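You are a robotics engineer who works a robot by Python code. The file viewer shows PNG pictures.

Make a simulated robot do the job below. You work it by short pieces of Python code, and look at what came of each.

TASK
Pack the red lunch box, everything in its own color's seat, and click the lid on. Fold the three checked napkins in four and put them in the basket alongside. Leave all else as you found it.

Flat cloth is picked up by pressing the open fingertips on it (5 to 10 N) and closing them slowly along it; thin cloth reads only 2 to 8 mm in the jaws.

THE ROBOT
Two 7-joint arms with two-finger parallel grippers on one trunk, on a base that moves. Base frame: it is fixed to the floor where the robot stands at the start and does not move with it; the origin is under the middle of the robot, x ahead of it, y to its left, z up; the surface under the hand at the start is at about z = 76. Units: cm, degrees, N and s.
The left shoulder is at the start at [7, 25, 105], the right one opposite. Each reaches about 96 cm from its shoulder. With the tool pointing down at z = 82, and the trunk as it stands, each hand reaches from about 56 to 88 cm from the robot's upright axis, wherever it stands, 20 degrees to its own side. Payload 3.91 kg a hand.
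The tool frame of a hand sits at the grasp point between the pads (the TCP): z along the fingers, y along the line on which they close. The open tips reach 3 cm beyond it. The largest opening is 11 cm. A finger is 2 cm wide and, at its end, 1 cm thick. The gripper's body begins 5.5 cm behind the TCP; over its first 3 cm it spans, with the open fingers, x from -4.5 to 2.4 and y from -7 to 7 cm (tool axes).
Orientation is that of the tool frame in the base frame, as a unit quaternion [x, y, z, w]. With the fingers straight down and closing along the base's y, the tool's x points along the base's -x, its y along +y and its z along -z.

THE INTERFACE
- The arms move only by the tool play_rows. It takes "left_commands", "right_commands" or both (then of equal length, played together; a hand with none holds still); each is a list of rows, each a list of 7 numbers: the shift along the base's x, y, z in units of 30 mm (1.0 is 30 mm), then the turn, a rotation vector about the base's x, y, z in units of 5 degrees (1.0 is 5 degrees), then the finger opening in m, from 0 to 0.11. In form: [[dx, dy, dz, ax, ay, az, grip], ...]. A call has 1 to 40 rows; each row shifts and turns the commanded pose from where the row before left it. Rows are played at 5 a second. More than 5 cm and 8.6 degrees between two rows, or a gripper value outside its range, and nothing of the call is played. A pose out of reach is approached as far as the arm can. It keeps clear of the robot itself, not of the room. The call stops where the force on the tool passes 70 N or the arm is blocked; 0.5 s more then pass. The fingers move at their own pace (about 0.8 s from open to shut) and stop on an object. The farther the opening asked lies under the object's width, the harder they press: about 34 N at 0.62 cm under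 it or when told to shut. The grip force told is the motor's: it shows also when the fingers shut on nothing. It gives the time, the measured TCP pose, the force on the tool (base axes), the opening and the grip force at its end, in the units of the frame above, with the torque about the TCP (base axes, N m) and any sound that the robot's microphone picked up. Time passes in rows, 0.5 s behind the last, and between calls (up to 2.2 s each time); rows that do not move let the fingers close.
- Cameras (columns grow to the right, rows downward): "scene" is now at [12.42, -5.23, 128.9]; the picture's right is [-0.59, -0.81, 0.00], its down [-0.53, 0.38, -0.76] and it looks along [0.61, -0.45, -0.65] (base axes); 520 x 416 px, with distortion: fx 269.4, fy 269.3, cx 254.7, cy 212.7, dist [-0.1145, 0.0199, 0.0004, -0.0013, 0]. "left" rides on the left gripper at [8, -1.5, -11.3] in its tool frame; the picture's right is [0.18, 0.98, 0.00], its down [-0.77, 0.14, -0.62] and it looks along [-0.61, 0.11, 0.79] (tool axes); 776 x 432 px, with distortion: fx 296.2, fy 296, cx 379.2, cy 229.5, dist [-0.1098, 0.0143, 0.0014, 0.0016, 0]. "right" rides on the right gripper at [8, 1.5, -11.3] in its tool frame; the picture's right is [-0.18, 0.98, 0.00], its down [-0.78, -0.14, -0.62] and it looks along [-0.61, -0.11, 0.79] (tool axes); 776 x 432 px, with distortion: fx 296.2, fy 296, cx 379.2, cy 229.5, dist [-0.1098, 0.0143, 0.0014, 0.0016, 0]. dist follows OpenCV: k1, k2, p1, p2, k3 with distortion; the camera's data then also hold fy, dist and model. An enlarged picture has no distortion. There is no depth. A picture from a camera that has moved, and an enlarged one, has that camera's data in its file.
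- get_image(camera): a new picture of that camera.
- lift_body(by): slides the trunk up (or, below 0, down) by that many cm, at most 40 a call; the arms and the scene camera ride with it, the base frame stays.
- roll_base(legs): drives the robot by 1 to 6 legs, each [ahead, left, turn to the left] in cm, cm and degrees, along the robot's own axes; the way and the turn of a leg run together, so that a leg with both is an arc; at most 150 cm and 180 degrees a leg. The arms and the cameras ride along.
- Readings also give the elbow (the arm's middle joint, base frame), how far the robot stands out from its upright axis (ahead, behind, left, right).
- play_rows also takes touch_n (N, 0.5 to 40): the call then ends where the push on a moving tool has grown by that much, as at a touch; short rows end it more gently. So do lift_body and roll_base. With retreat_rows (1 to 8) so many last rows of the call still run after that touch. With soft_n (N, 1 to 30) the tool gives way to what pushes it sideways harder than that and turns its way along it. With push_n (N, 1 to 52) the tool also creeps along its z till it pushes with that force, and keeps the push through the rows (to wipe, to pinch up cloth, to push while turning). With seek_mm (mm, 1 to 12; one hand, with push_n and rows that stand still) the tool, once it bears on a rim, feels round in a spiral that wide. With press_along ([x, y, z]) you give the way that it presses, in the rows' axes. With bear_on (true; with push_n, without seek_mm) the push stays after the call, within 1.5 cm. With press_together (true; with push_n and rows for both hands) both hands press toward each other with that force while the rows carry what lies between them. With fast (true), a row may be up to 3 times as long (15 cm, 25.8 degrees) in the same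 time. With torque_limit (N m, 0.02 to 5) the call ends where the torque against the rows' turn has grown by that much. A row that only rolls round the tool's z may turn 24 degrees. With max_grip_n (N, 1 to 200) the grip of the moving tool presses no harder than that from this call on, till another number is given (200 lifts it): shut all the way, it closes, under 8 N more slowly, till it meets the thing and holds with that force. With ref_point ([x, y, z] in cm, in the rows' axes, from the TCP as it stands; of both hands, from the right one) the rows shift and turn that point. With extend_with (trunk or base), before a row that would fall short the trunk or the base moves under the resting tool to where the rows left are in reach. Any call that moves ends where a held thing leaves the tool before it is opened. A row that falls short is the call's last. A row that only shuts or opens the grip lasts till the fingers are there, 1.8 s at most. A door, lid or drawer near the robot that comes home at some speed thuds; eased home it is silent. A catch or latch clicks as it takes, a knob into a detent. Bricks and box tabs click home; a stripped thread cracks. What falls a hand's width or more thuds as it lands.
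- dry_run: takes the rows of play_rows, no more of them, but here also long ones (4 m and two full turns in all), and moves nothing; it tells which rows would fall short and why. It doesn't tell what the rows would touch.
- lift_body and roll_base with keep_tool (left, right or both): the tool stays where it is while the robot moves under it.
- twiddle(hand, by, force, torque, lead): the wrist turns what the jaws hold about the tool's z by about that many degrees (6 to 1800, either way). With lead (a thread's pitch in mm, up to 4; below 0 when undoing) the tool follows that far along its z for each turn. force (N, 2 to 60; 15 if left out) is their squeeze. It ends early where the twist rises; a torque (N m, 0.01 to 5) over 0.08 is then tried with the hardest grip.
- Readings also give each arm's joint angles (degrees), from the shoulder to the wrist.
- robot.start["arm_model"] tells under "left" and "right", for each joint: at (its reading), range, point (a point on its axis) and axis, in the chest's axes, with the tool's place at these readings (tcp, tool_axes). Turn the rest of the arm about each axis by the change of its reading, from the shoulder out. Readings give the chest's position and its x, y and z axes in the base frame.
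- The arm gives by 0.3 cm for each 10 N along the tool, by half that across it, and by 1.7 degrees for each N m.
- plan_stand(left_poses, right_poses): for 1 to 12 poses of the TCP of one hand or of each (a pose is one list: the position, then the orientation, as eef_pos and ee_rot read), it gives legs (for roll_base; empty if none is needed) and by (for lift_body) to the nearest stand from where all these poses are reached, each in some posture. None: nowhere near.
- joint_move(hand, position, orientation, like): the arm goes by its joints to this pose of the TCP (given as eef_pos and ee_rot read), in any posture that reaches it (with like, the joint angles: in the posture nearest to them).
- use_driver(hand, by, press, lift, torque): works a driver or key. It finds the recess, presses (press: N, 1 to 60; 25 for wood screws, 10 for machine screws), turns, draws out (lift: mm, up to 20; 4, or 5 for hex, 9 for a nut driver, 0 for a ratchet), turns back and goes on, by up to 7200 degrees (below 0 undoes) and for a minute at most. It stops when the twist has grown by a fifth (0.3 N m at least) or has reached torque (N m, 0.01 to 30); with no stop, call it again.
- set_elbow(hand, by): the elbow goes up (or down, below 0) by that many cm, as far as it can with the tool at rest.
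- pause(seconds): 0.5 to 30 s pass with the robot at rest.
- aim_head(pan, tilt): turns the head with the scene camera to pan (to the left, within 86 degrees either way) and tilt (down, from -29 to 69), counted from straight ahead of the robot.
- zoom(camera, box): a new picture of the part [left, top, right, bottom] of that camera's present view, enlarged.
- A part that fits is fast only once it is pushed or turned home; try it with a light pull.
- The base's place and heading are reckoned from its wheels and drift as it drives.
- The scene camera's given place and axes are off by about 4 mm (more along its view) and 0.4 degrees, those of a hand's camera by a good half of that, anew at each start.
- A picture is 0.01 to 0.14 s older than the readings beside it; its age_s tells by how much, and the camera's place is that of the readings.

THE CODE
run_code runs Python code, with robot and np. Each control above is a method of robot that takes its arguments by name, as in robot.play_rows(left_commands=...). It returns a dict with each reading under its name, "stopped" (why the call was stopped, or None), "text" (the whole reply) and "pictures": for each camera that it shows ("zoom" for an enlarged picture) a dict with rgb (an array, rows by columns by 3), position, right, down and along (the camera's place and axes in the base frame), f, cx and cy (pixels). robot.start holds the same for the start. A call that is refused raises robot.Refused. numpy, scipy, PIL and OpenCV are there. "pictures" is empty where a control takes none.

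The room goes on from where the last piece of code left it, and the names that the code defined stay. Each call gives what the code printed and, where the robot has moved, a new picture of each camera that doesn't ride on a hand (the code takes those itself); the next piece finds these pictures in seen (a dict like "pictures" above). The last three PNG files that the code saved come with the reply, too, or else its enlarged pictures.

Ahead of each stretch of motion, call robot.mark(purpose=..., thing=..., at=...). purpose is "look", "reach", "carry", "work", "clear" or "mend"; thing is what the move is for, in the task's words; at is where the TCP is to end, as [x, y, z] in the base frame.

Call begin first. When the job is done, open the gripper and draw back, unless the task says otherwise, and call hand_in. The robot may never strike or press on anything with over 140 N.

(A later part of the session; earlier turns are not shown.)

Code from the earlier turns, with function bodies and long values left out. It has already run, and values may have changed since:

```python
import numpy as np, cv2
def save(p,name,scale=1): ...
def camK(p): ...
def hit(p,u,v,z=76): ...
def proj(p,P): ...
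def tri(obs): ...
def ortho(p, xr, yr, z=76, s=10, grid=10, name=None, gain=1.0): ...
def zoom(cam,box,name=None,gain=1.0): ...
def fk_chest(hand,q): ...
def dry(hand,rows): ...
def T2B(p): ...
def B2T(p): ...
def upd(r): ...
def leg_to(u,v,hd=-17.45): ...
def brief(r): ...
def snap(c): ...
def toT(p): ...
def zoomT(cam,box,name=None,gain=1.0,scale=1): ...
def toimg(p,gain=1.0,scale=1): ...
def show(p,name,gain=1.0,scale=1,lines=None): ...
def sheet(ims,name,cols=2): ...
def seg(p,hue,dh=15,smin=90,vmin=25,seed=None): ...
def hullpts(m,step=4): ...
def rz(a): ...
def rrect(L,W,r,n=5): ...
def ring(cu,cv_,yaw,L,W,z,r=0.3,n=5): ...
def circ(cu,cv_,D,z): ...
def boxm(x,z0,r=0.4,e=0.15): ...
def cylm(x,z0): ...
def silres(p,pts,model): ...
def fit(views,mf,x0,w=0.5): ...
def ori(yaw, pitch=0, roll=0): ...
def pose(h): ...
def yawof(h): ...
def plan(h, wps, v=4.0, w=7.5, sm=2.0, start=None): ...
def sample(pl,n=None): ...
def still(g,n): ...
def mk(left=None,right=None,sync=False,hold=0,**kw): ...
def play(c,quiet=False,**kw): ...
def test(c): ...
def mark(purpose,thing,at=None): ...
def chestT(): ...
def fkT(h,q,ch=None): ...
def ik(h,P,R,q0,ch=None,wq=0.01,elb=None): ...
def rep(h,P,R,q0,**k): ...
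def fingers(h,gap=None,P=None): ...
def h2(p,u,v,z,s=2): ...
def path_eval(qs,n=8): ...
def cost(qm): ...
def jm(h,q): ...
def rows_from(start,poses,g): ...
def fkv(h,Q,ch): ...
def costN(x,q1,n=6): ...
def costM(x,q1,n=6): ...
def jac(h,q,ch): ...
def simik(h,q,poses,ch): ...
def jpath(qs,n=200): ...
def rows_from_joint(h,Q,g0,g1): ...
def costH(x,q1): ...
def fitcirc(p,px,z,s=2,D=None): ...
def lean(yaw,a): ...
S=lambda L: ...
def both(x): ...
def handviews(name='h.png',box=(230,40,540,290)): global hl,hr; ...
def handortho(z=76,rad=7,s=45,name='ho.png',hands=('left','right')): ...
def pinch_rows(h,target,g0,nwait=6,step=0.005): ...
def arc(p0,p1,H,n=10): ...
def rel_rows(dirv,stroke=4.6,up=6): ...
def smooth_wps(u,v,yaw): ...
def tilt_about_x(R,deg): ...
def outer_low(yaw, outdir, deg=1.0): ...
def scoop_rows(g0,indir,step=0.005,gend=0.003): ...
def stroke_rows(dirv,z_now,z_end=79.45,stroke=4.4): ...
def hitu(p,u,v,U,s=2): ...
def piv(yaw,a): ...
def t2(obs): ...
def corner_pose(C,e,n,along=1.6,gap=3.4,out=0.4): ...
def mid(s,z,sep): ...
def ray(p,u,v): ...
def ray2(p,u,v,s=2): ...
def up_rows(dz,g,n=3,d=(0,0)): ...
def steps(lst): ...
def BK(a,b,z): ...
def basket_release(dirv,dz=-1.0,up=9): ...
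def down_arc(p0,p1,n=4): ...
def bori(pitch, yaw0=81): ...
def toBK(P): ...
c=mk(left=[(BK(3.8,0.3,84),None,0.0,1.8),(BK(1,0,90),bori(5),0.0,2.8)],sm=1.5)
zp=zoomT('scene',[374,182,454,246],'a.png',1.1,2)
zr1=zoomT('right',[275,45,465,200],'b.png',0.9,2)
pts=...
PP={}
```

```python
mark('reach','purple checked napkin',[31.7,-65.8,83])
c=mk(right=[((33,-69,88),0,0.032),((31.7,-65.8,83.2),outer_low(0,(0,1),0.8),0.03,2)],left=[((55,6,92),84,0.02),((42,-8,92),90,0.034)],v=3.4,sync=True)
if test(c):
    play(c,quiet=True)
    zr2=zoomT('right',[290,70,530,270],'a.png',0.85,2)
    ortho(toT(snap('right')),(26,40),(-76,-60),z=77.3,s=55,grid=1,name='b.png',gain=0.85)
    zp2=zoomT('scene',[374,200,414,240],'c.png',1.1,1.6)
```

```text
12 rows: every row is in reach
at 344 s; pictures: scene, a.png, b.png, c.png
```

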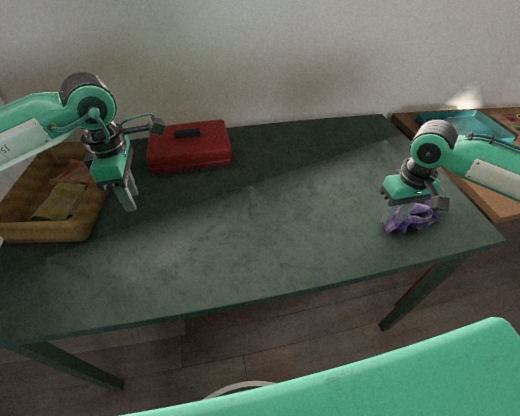

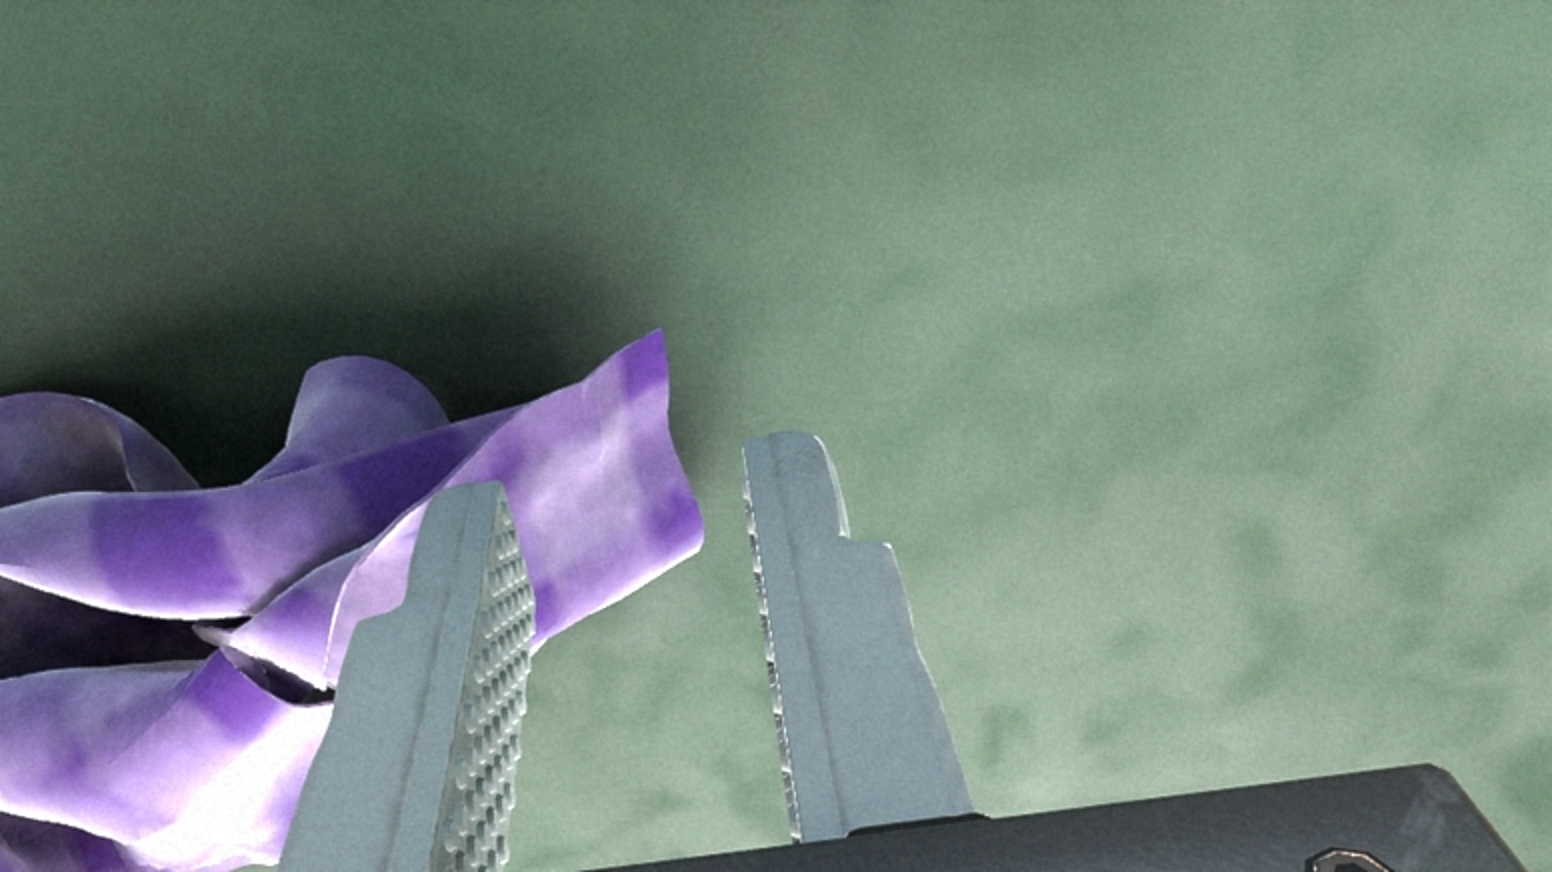

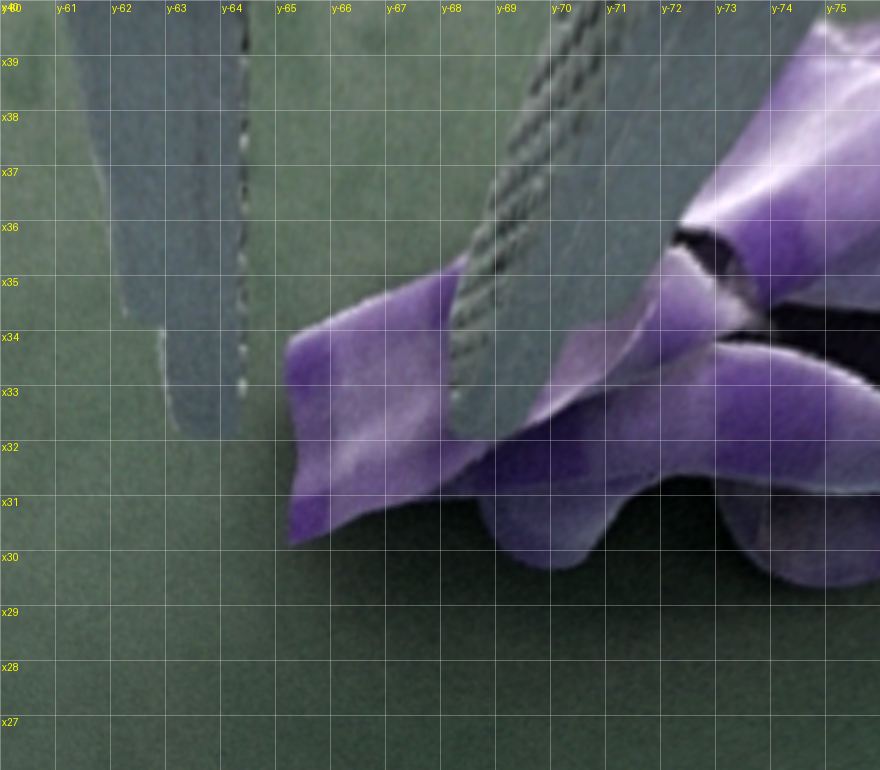

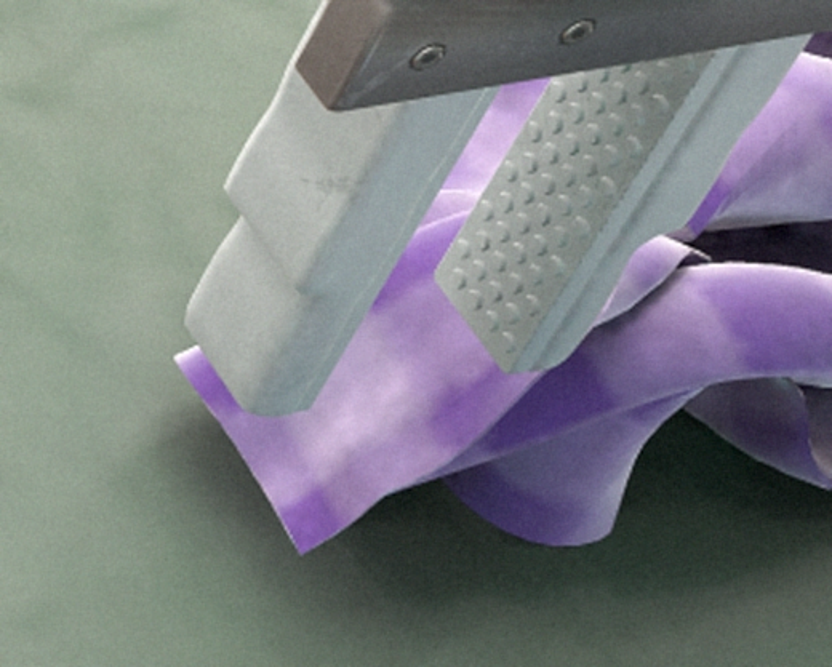

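```python
mark('reach','purple checked napkin',[38.4,-72.1,83.5])
c=mk(right=[((35,-68.8,85),None,0.03),((38.4,-72.0,84.0),outer_low(-12,(0,1),0.8),0.03)],v=2.6)
if test(c):
    play(c,quiet=True)
    zr3=zoomT('right',[290,70,530,270],'a.png',0.7,2)
    ortho(toT(snap('right')),(31,45),(-82,-66),z=76.3,s=55,grid=1,name='b.png',gain=0.7)
    zp2=zoomT('scene',[380,190,425,230],'c.png',1.1,1.6)
```

```text
6 rows: every row is in reach
at 345 s; pictures: scene, a.png, b.png, c.png
```

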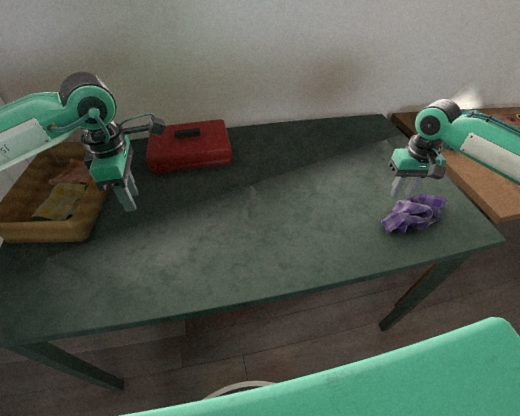

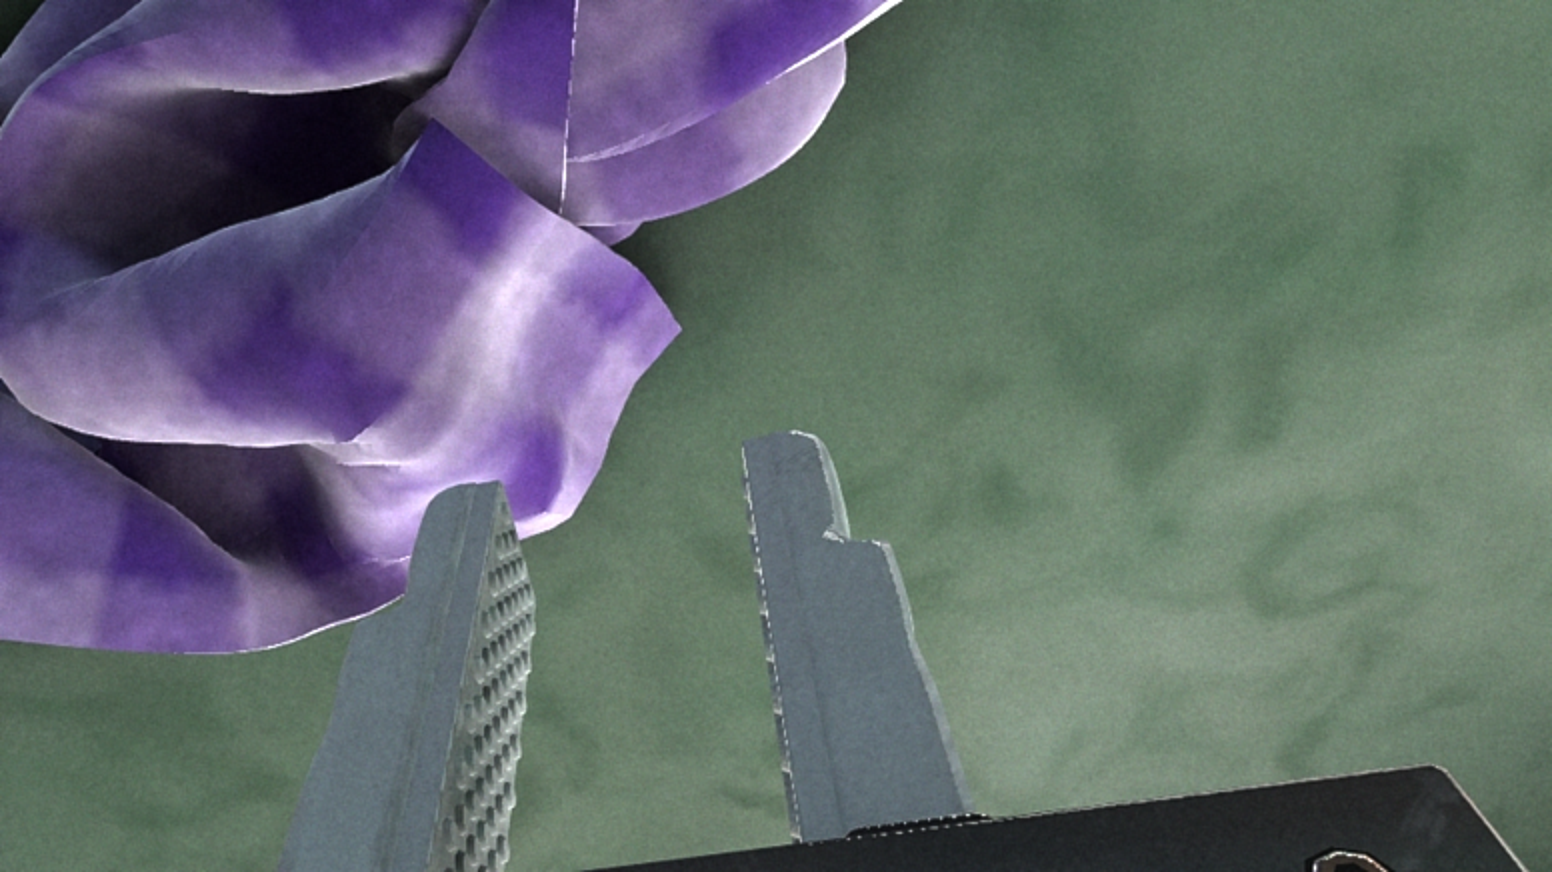

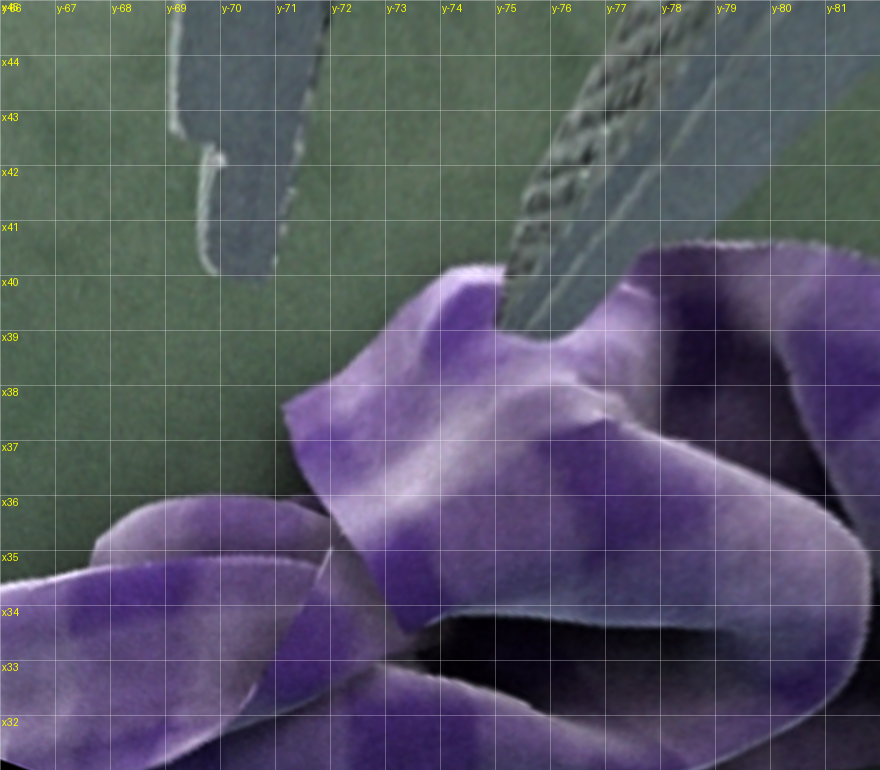

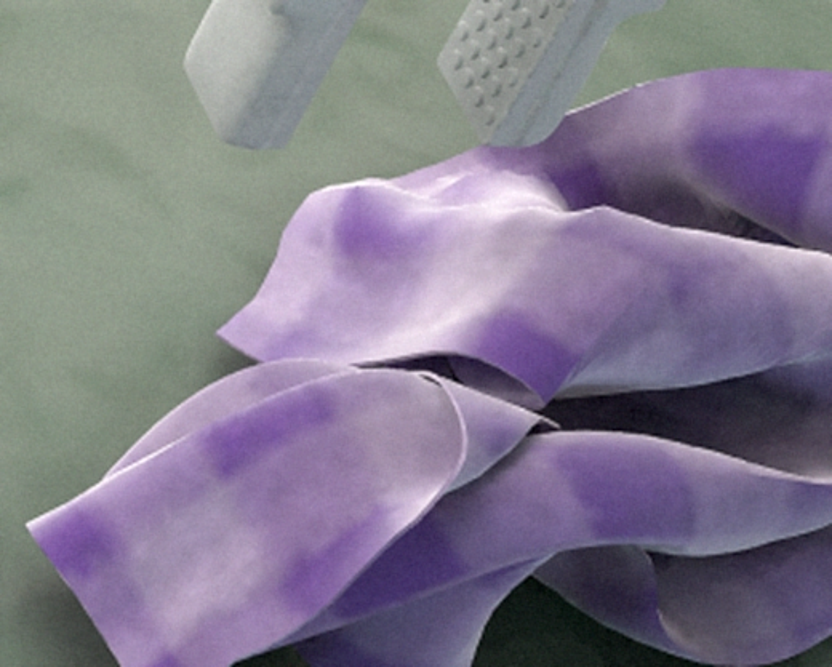

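```python
nB=np.array([0.259,-0.966]); cB=np.array([37.7,-72.35])
mark('reach','purple checked napkin',[*cB,79.2])
c=mk(right=[((*cB,81.2),outer_low(15,-nB,0.8),0.032,1.6),((*cB,79.5),None,0.032,0.9)],sm=1.0,w=8.3)
if test(c):
    play(c,quiet=True)
    zr3=zoomT('right',[290,70,530,270],'a.png',0.7,1.5)
    ortho(toT(snap('right')),(31,45),(-82,-66),z=76.1,s=50,grid=1,name='b.png',gain=0.7)
```

```text
7 rows: every row is in reach
at 347 s; pictures: scene, a.png, b.png
```

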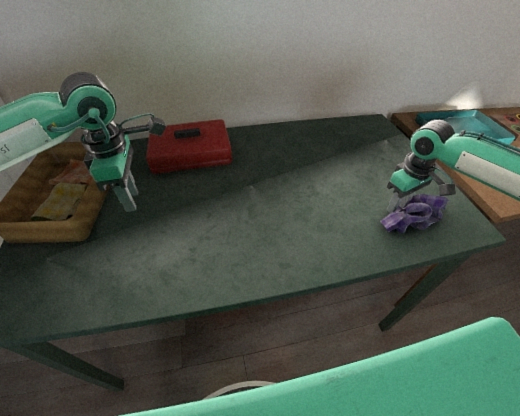

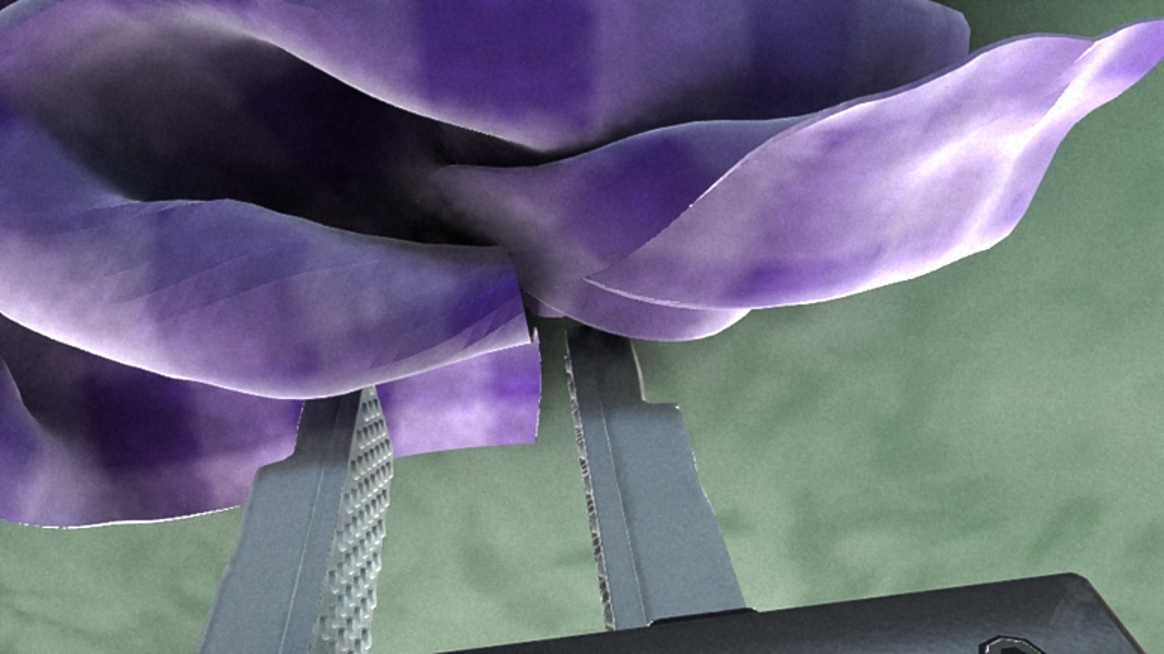

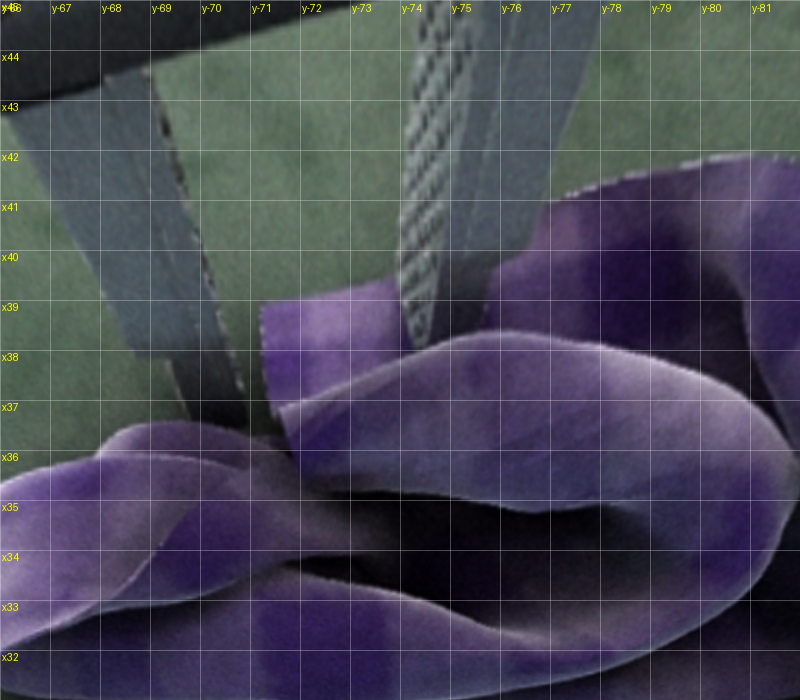

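```python
mark('work','purple checked napkin',[38.1,-73.8,79.2])
r=play({'right_commands':still(0.032,4)+scoop_rows(0.032,nB)+still(0,1)},push_n=7.5)
zr3=zoomT('right',[290,70,530,270],'a.png',0.7,1.5)
c=mk(right=[((38.1,-73.3,86),None,0,2.2),((39,-66,98),ori(8,8),0,3.2),((40,-50,110),ori(0,22),0,3.4),((40,-38,114),ori(0,30),0,3.0)],sm=2.5)
test(c)
```

```text
t 349.7 stopped: None
left T [41.85 -7.97 92.04] F [-0.1, 0.2, 0.2] tq [-0.03, -0.03, 0.0] gap 3.38 gf 0.0 q [92.3, 38.5, -84.0, 105.1, -86.6, 96.4, -23.4]
right T [ 38.12 -73.58  79.08] F [-0.2, 1.5, 7.5] tq [0.11, -0.07, 0.0] gap 0.18 gf 34.3 q [71.8, 76.8, -79.1, 101.4, 83.4, -83.8, 9.6]
right joints allow a turn about the tool's z of: [160.0, -180.0]
21 rows: every row is in reach
at 350 s; pictures: scene, a.png
```

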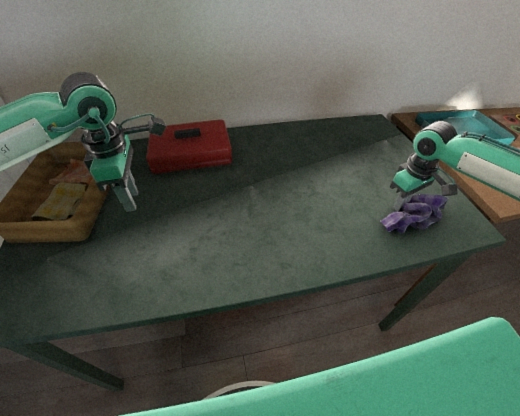

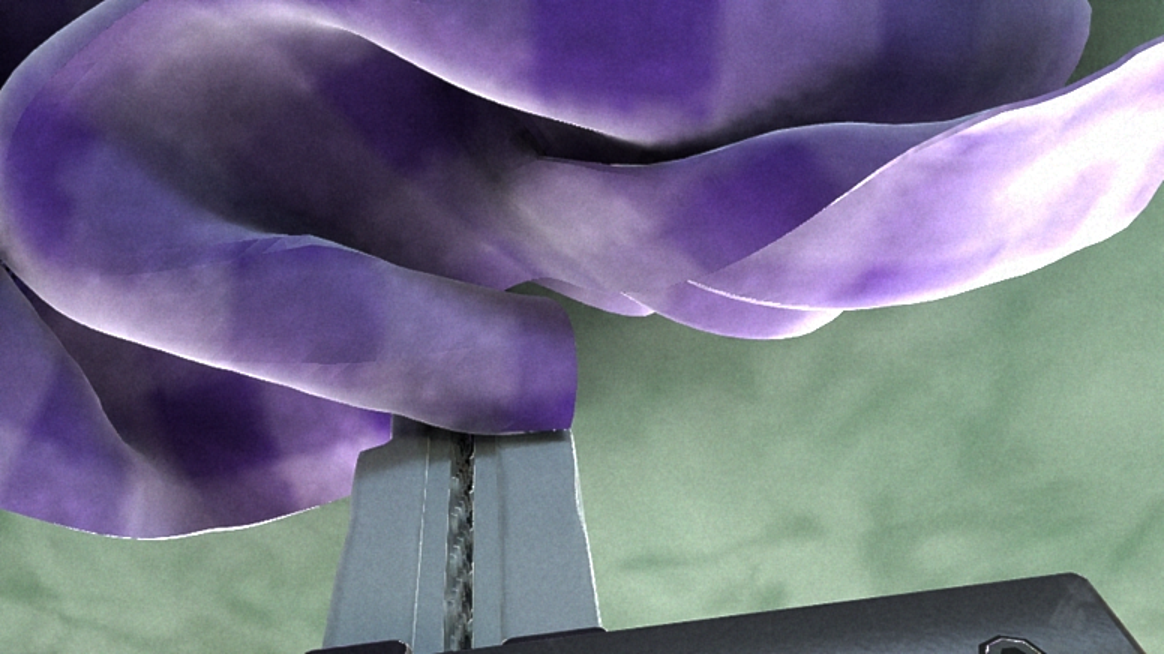

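```python
mark('carry','purple checked napkin',[40,-38,114])
play(c)
sc=toT(snap('scene')); show(sc,'a.png',1.2,2)
pl_=toT(snap('left')); pr_=toT(snap('right')); sheet([toimg(pl_),toimg(pr_)],'b.png')
```

```text
t 355.0 stopped: None
left T [41.92 -7.98 92.02] F [0.0, 0.1, 0.4] tq [-0.01, 0.0, 0.0] gap 3.38 gf 0.1 q [92.4, 38.5, -83.9, 105.2, -86.6, 96.5, -23.3]
right T [ 39.94 -38.12 113.56] F [-0.8, 0.0, -1.8] tq [-0.03, -0.21, 0.05] gap 0.18 gf 34.1 q [110.1, 39.0, -73.1, 112.6, 87.2, -102.7, 72.2]
right joints allow a turn about the tool's z of: [100.0, -240.0]
at 357 s; pictures: scene, a.png, b.png
```

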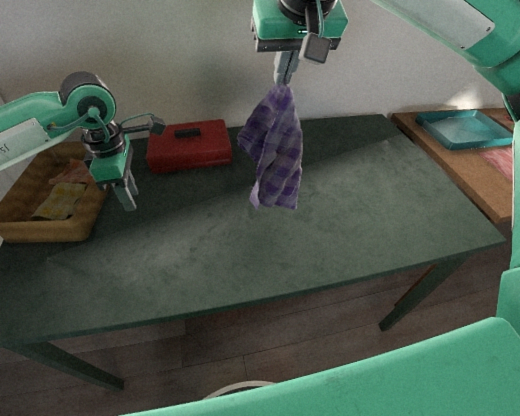

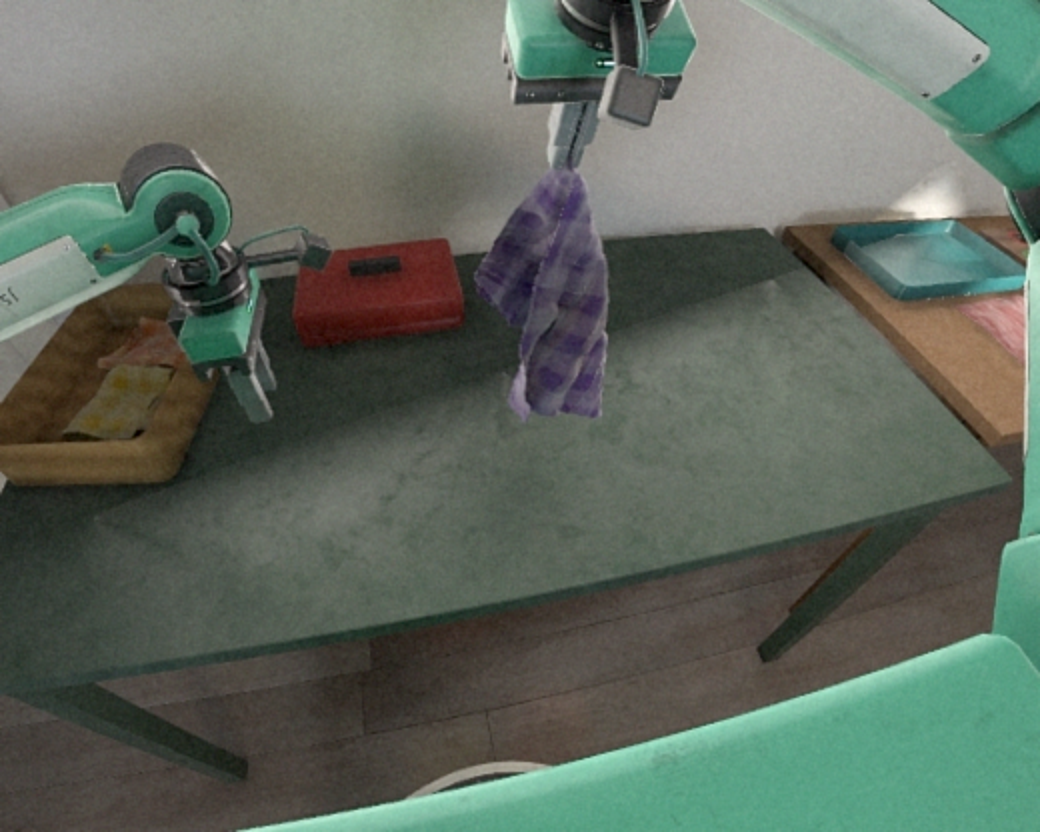

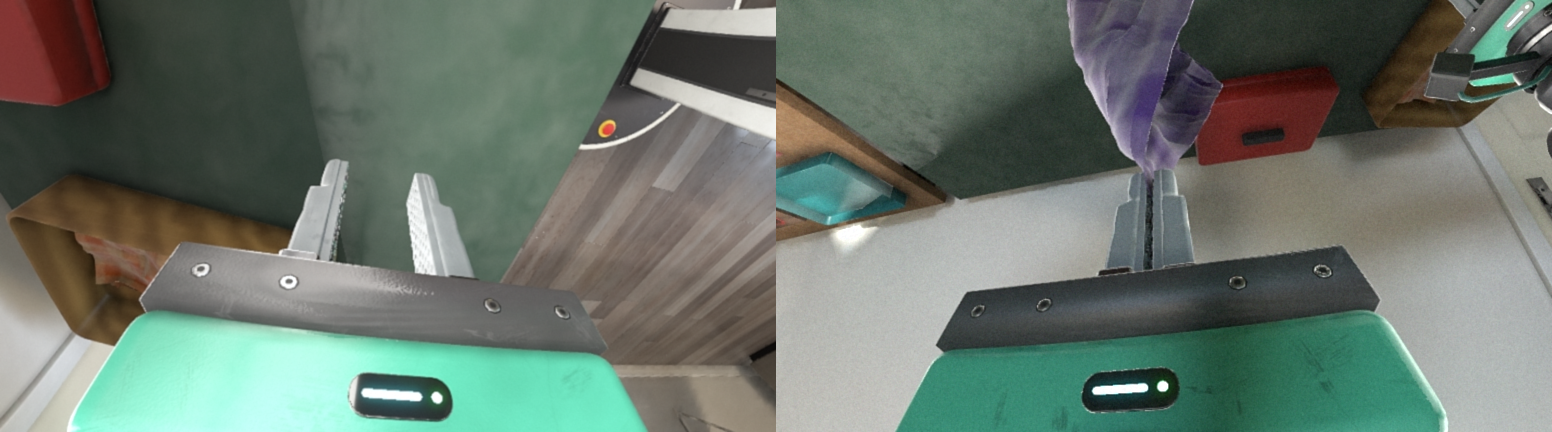

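```python
zh=zoomT('scene',[215,75,335,220]); 
I=toimg(zh,1.6,2.4); I.save('a.png')
zh2=zoomT('scene',[235,140,315,215],'b.png',1.7,2)
zr=zoomT('right',[260,0,480,190],'c.png',1.3,1.5)
```

```text
at 359 s; pictures: a.png, b.png, c.png
```

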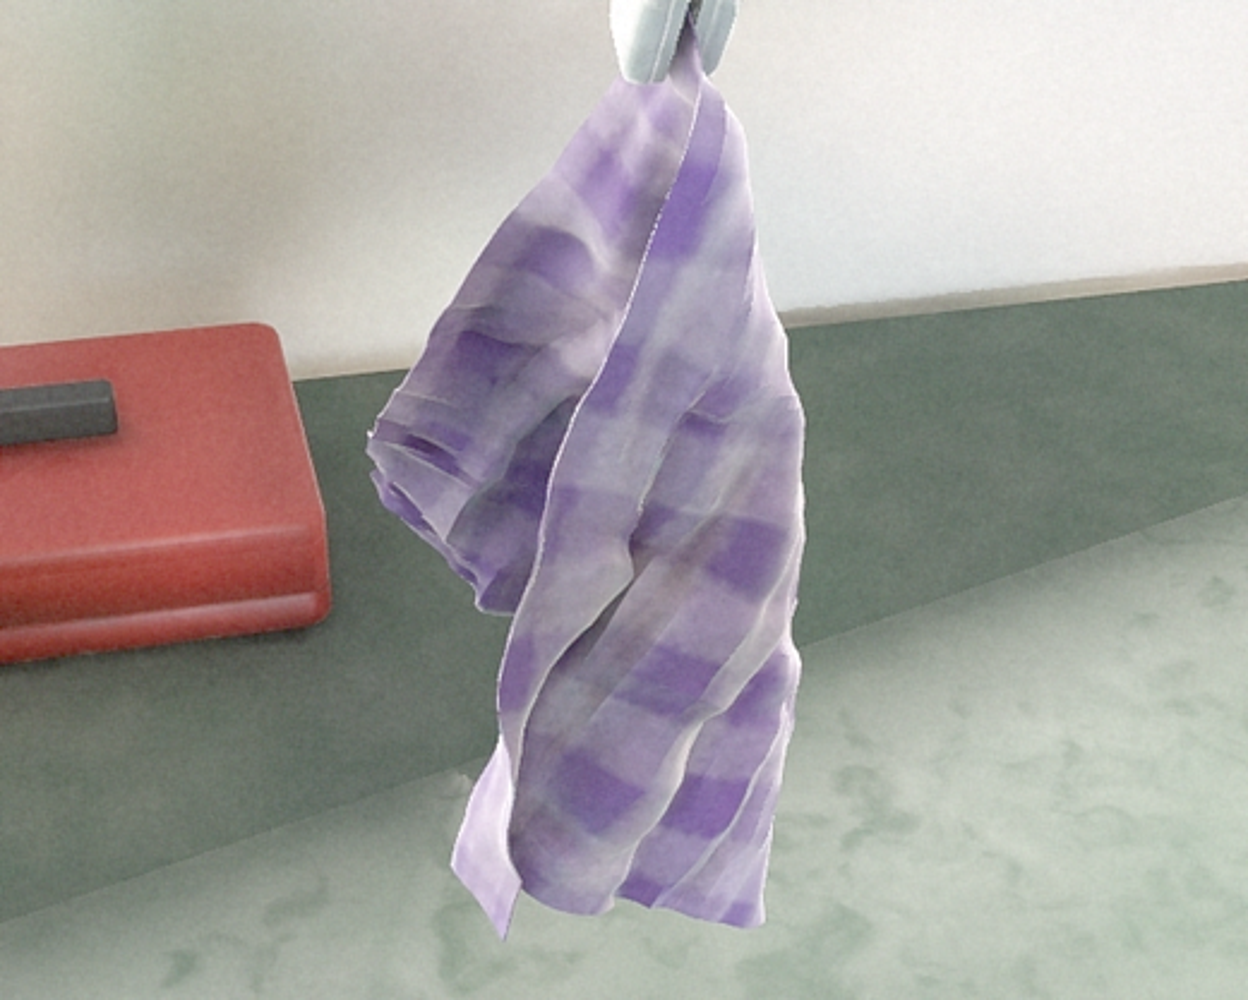

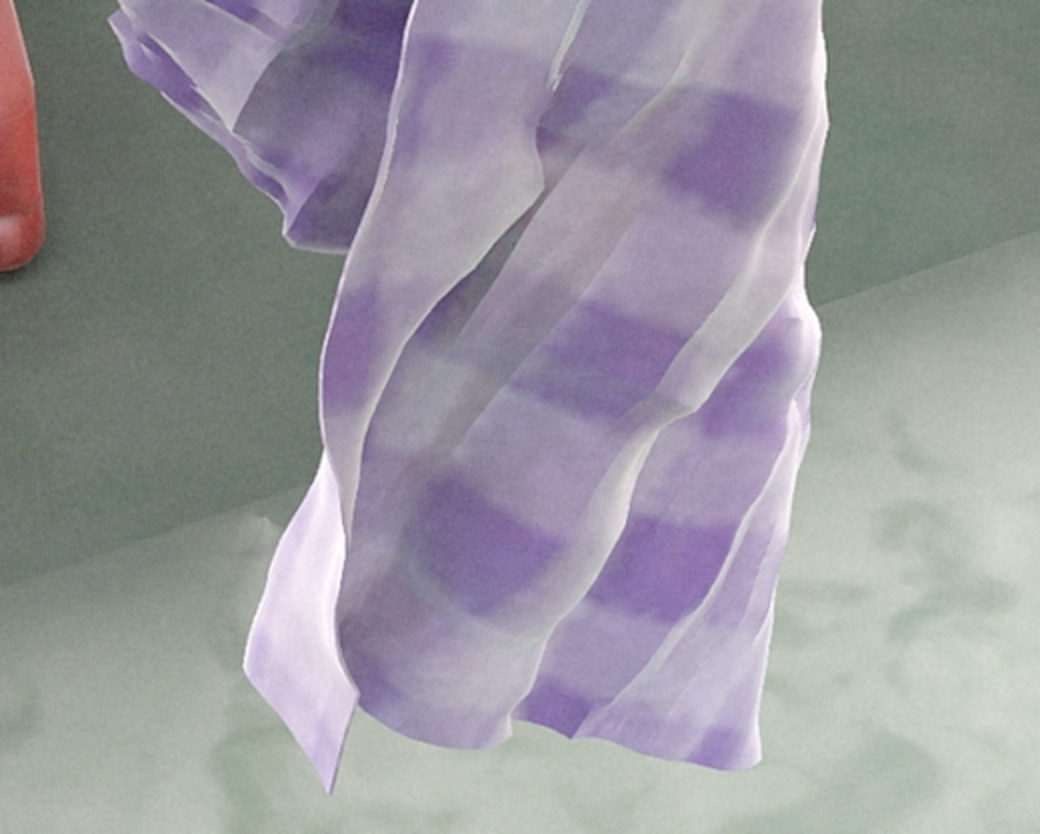

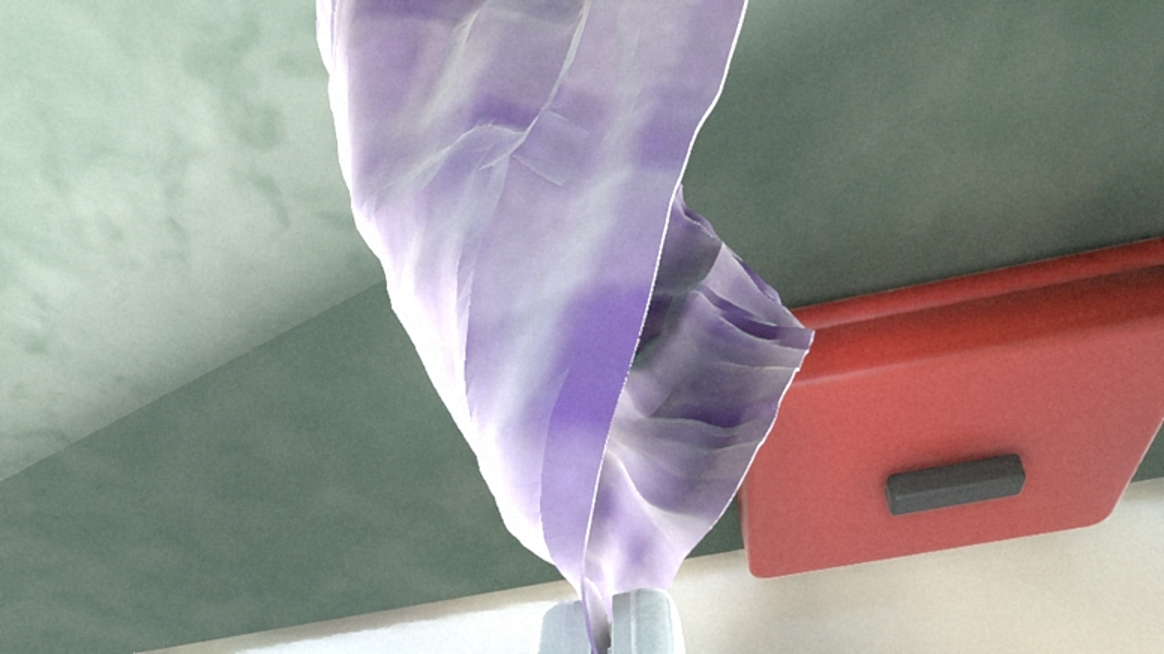

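```python
c=mk(right=[((40,-45,115),ori(-85,33),0)],left=[((41,-22,92),ori(90,0,-70),0.045)],v=3,w=6.0,sm=2.5,sync=True)
test(c)
print(ori(90,0,-70).round(2))
```

```text
17 rows: every row is in reach
[[-0.   -1.    0.  ]
 [-0.34  0.   -0.94]
 [ 0.94 -0.   -0.34]]
at 359 s; pictures: scene
```

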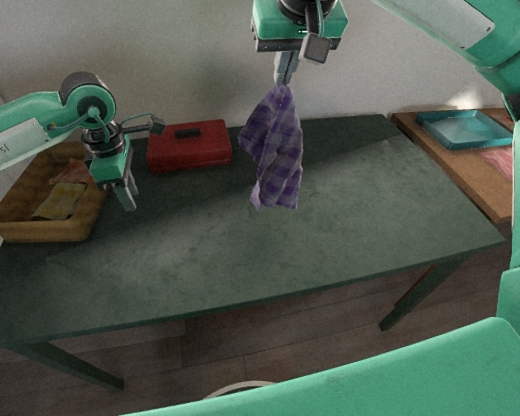

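```python
mark('reach','purple checked napkin',[41,-22,92])
play(c)
sc=toT(snap('scene')); show(sc,'a.png',1.2,2)
pl_=toT(snap('left')); show(pl_,'b.png',1.2,2)
```

```text
t 363.2 stopped: None
left T [ 41.12 -22.02  91.95] F [0.1, 0.4, 1.6] tq [0.18, -0.04, -0.02] gap 4.29 gf 0.0 q [60.5, 39.7, -61.6, 107.2, -66.9, 45.7, -44.0]
right T [ 40.03 -45.17 115.03] F [-0.8, 0.0, -1.3] tq [-0.04, -0.17, 0.05] gap 0.18 gf 33.3 q [108.9, 48.2, -69.7, 115.0, 85.0, -102.9, 149.7]
left joints allow a turn about the tool's z of: [130.0, -310.0]
right joints allow a turn about the tool's z of: [20.0, -320.0]
at 365 s; pictures: scene, a.png, b.png
```

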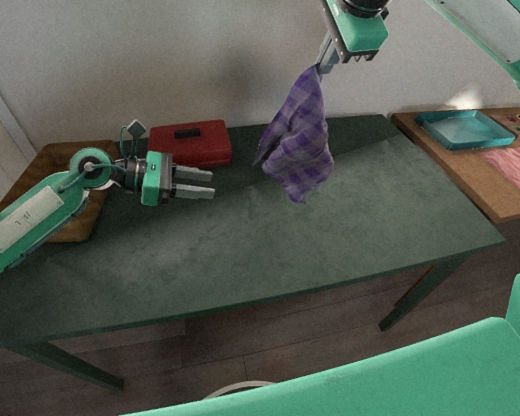

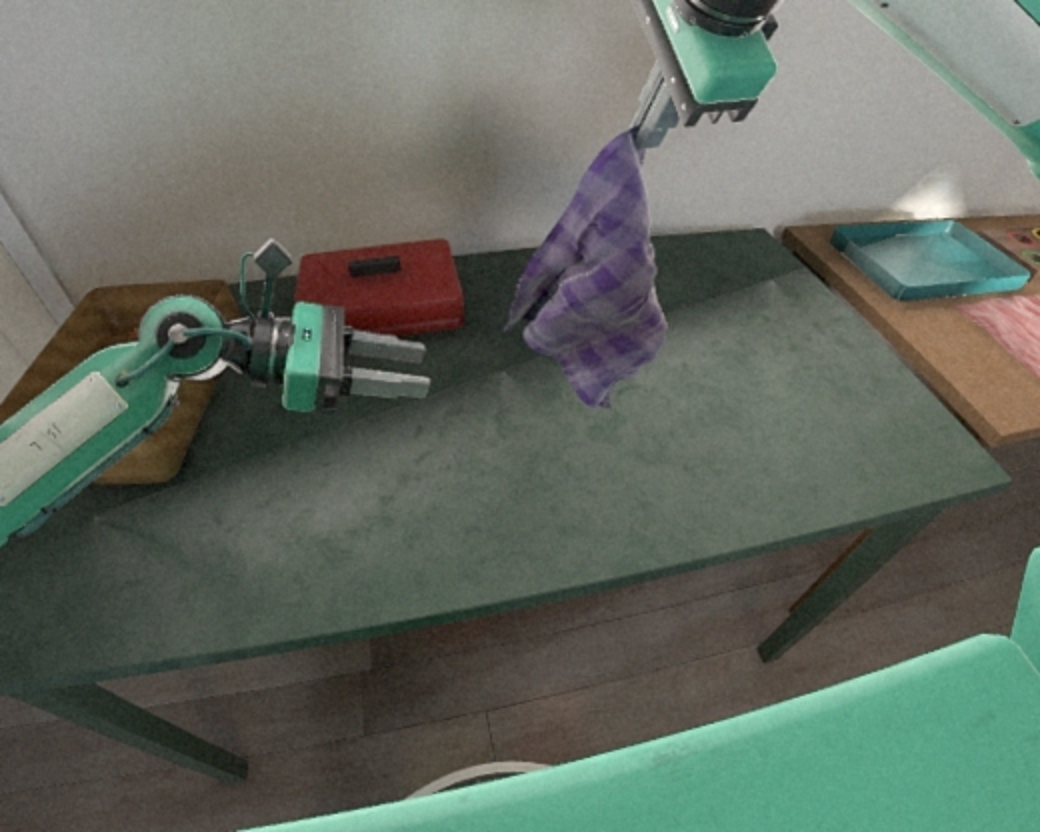

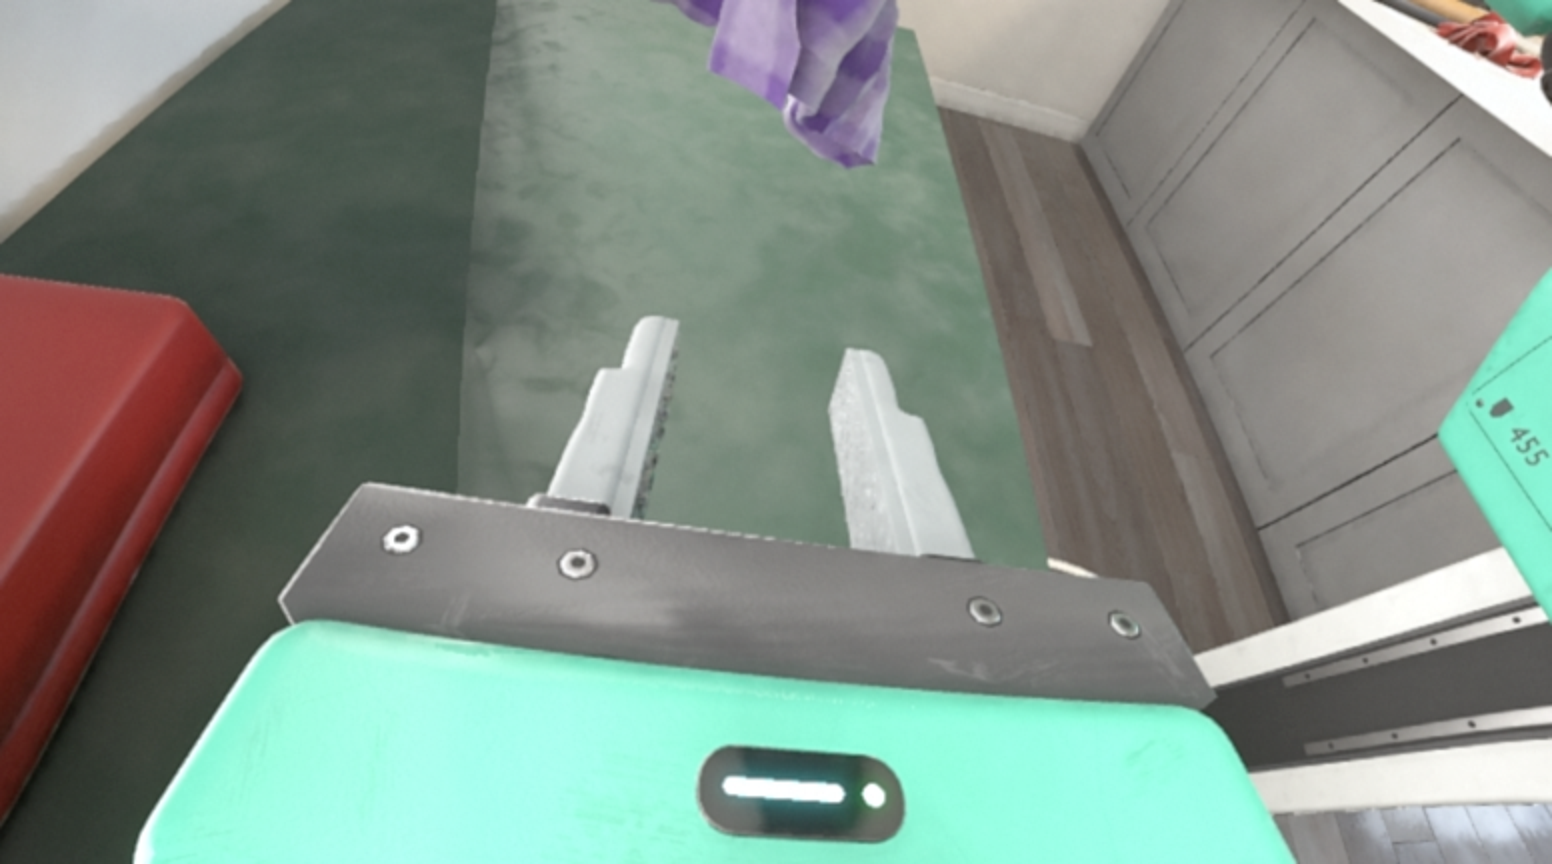

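```python
zh=zoomT('scene',[240,115,300,185],'a.png',1.8,2)
zl=zoomT('left',[310,0,470,95],'b.png',1.0,1.5)
zr=zoomT('right',[250,0,520,200],'c.png',1.2,1.5)
```

```text
at 365 s; pictures: a.png, b.png, c.png
```

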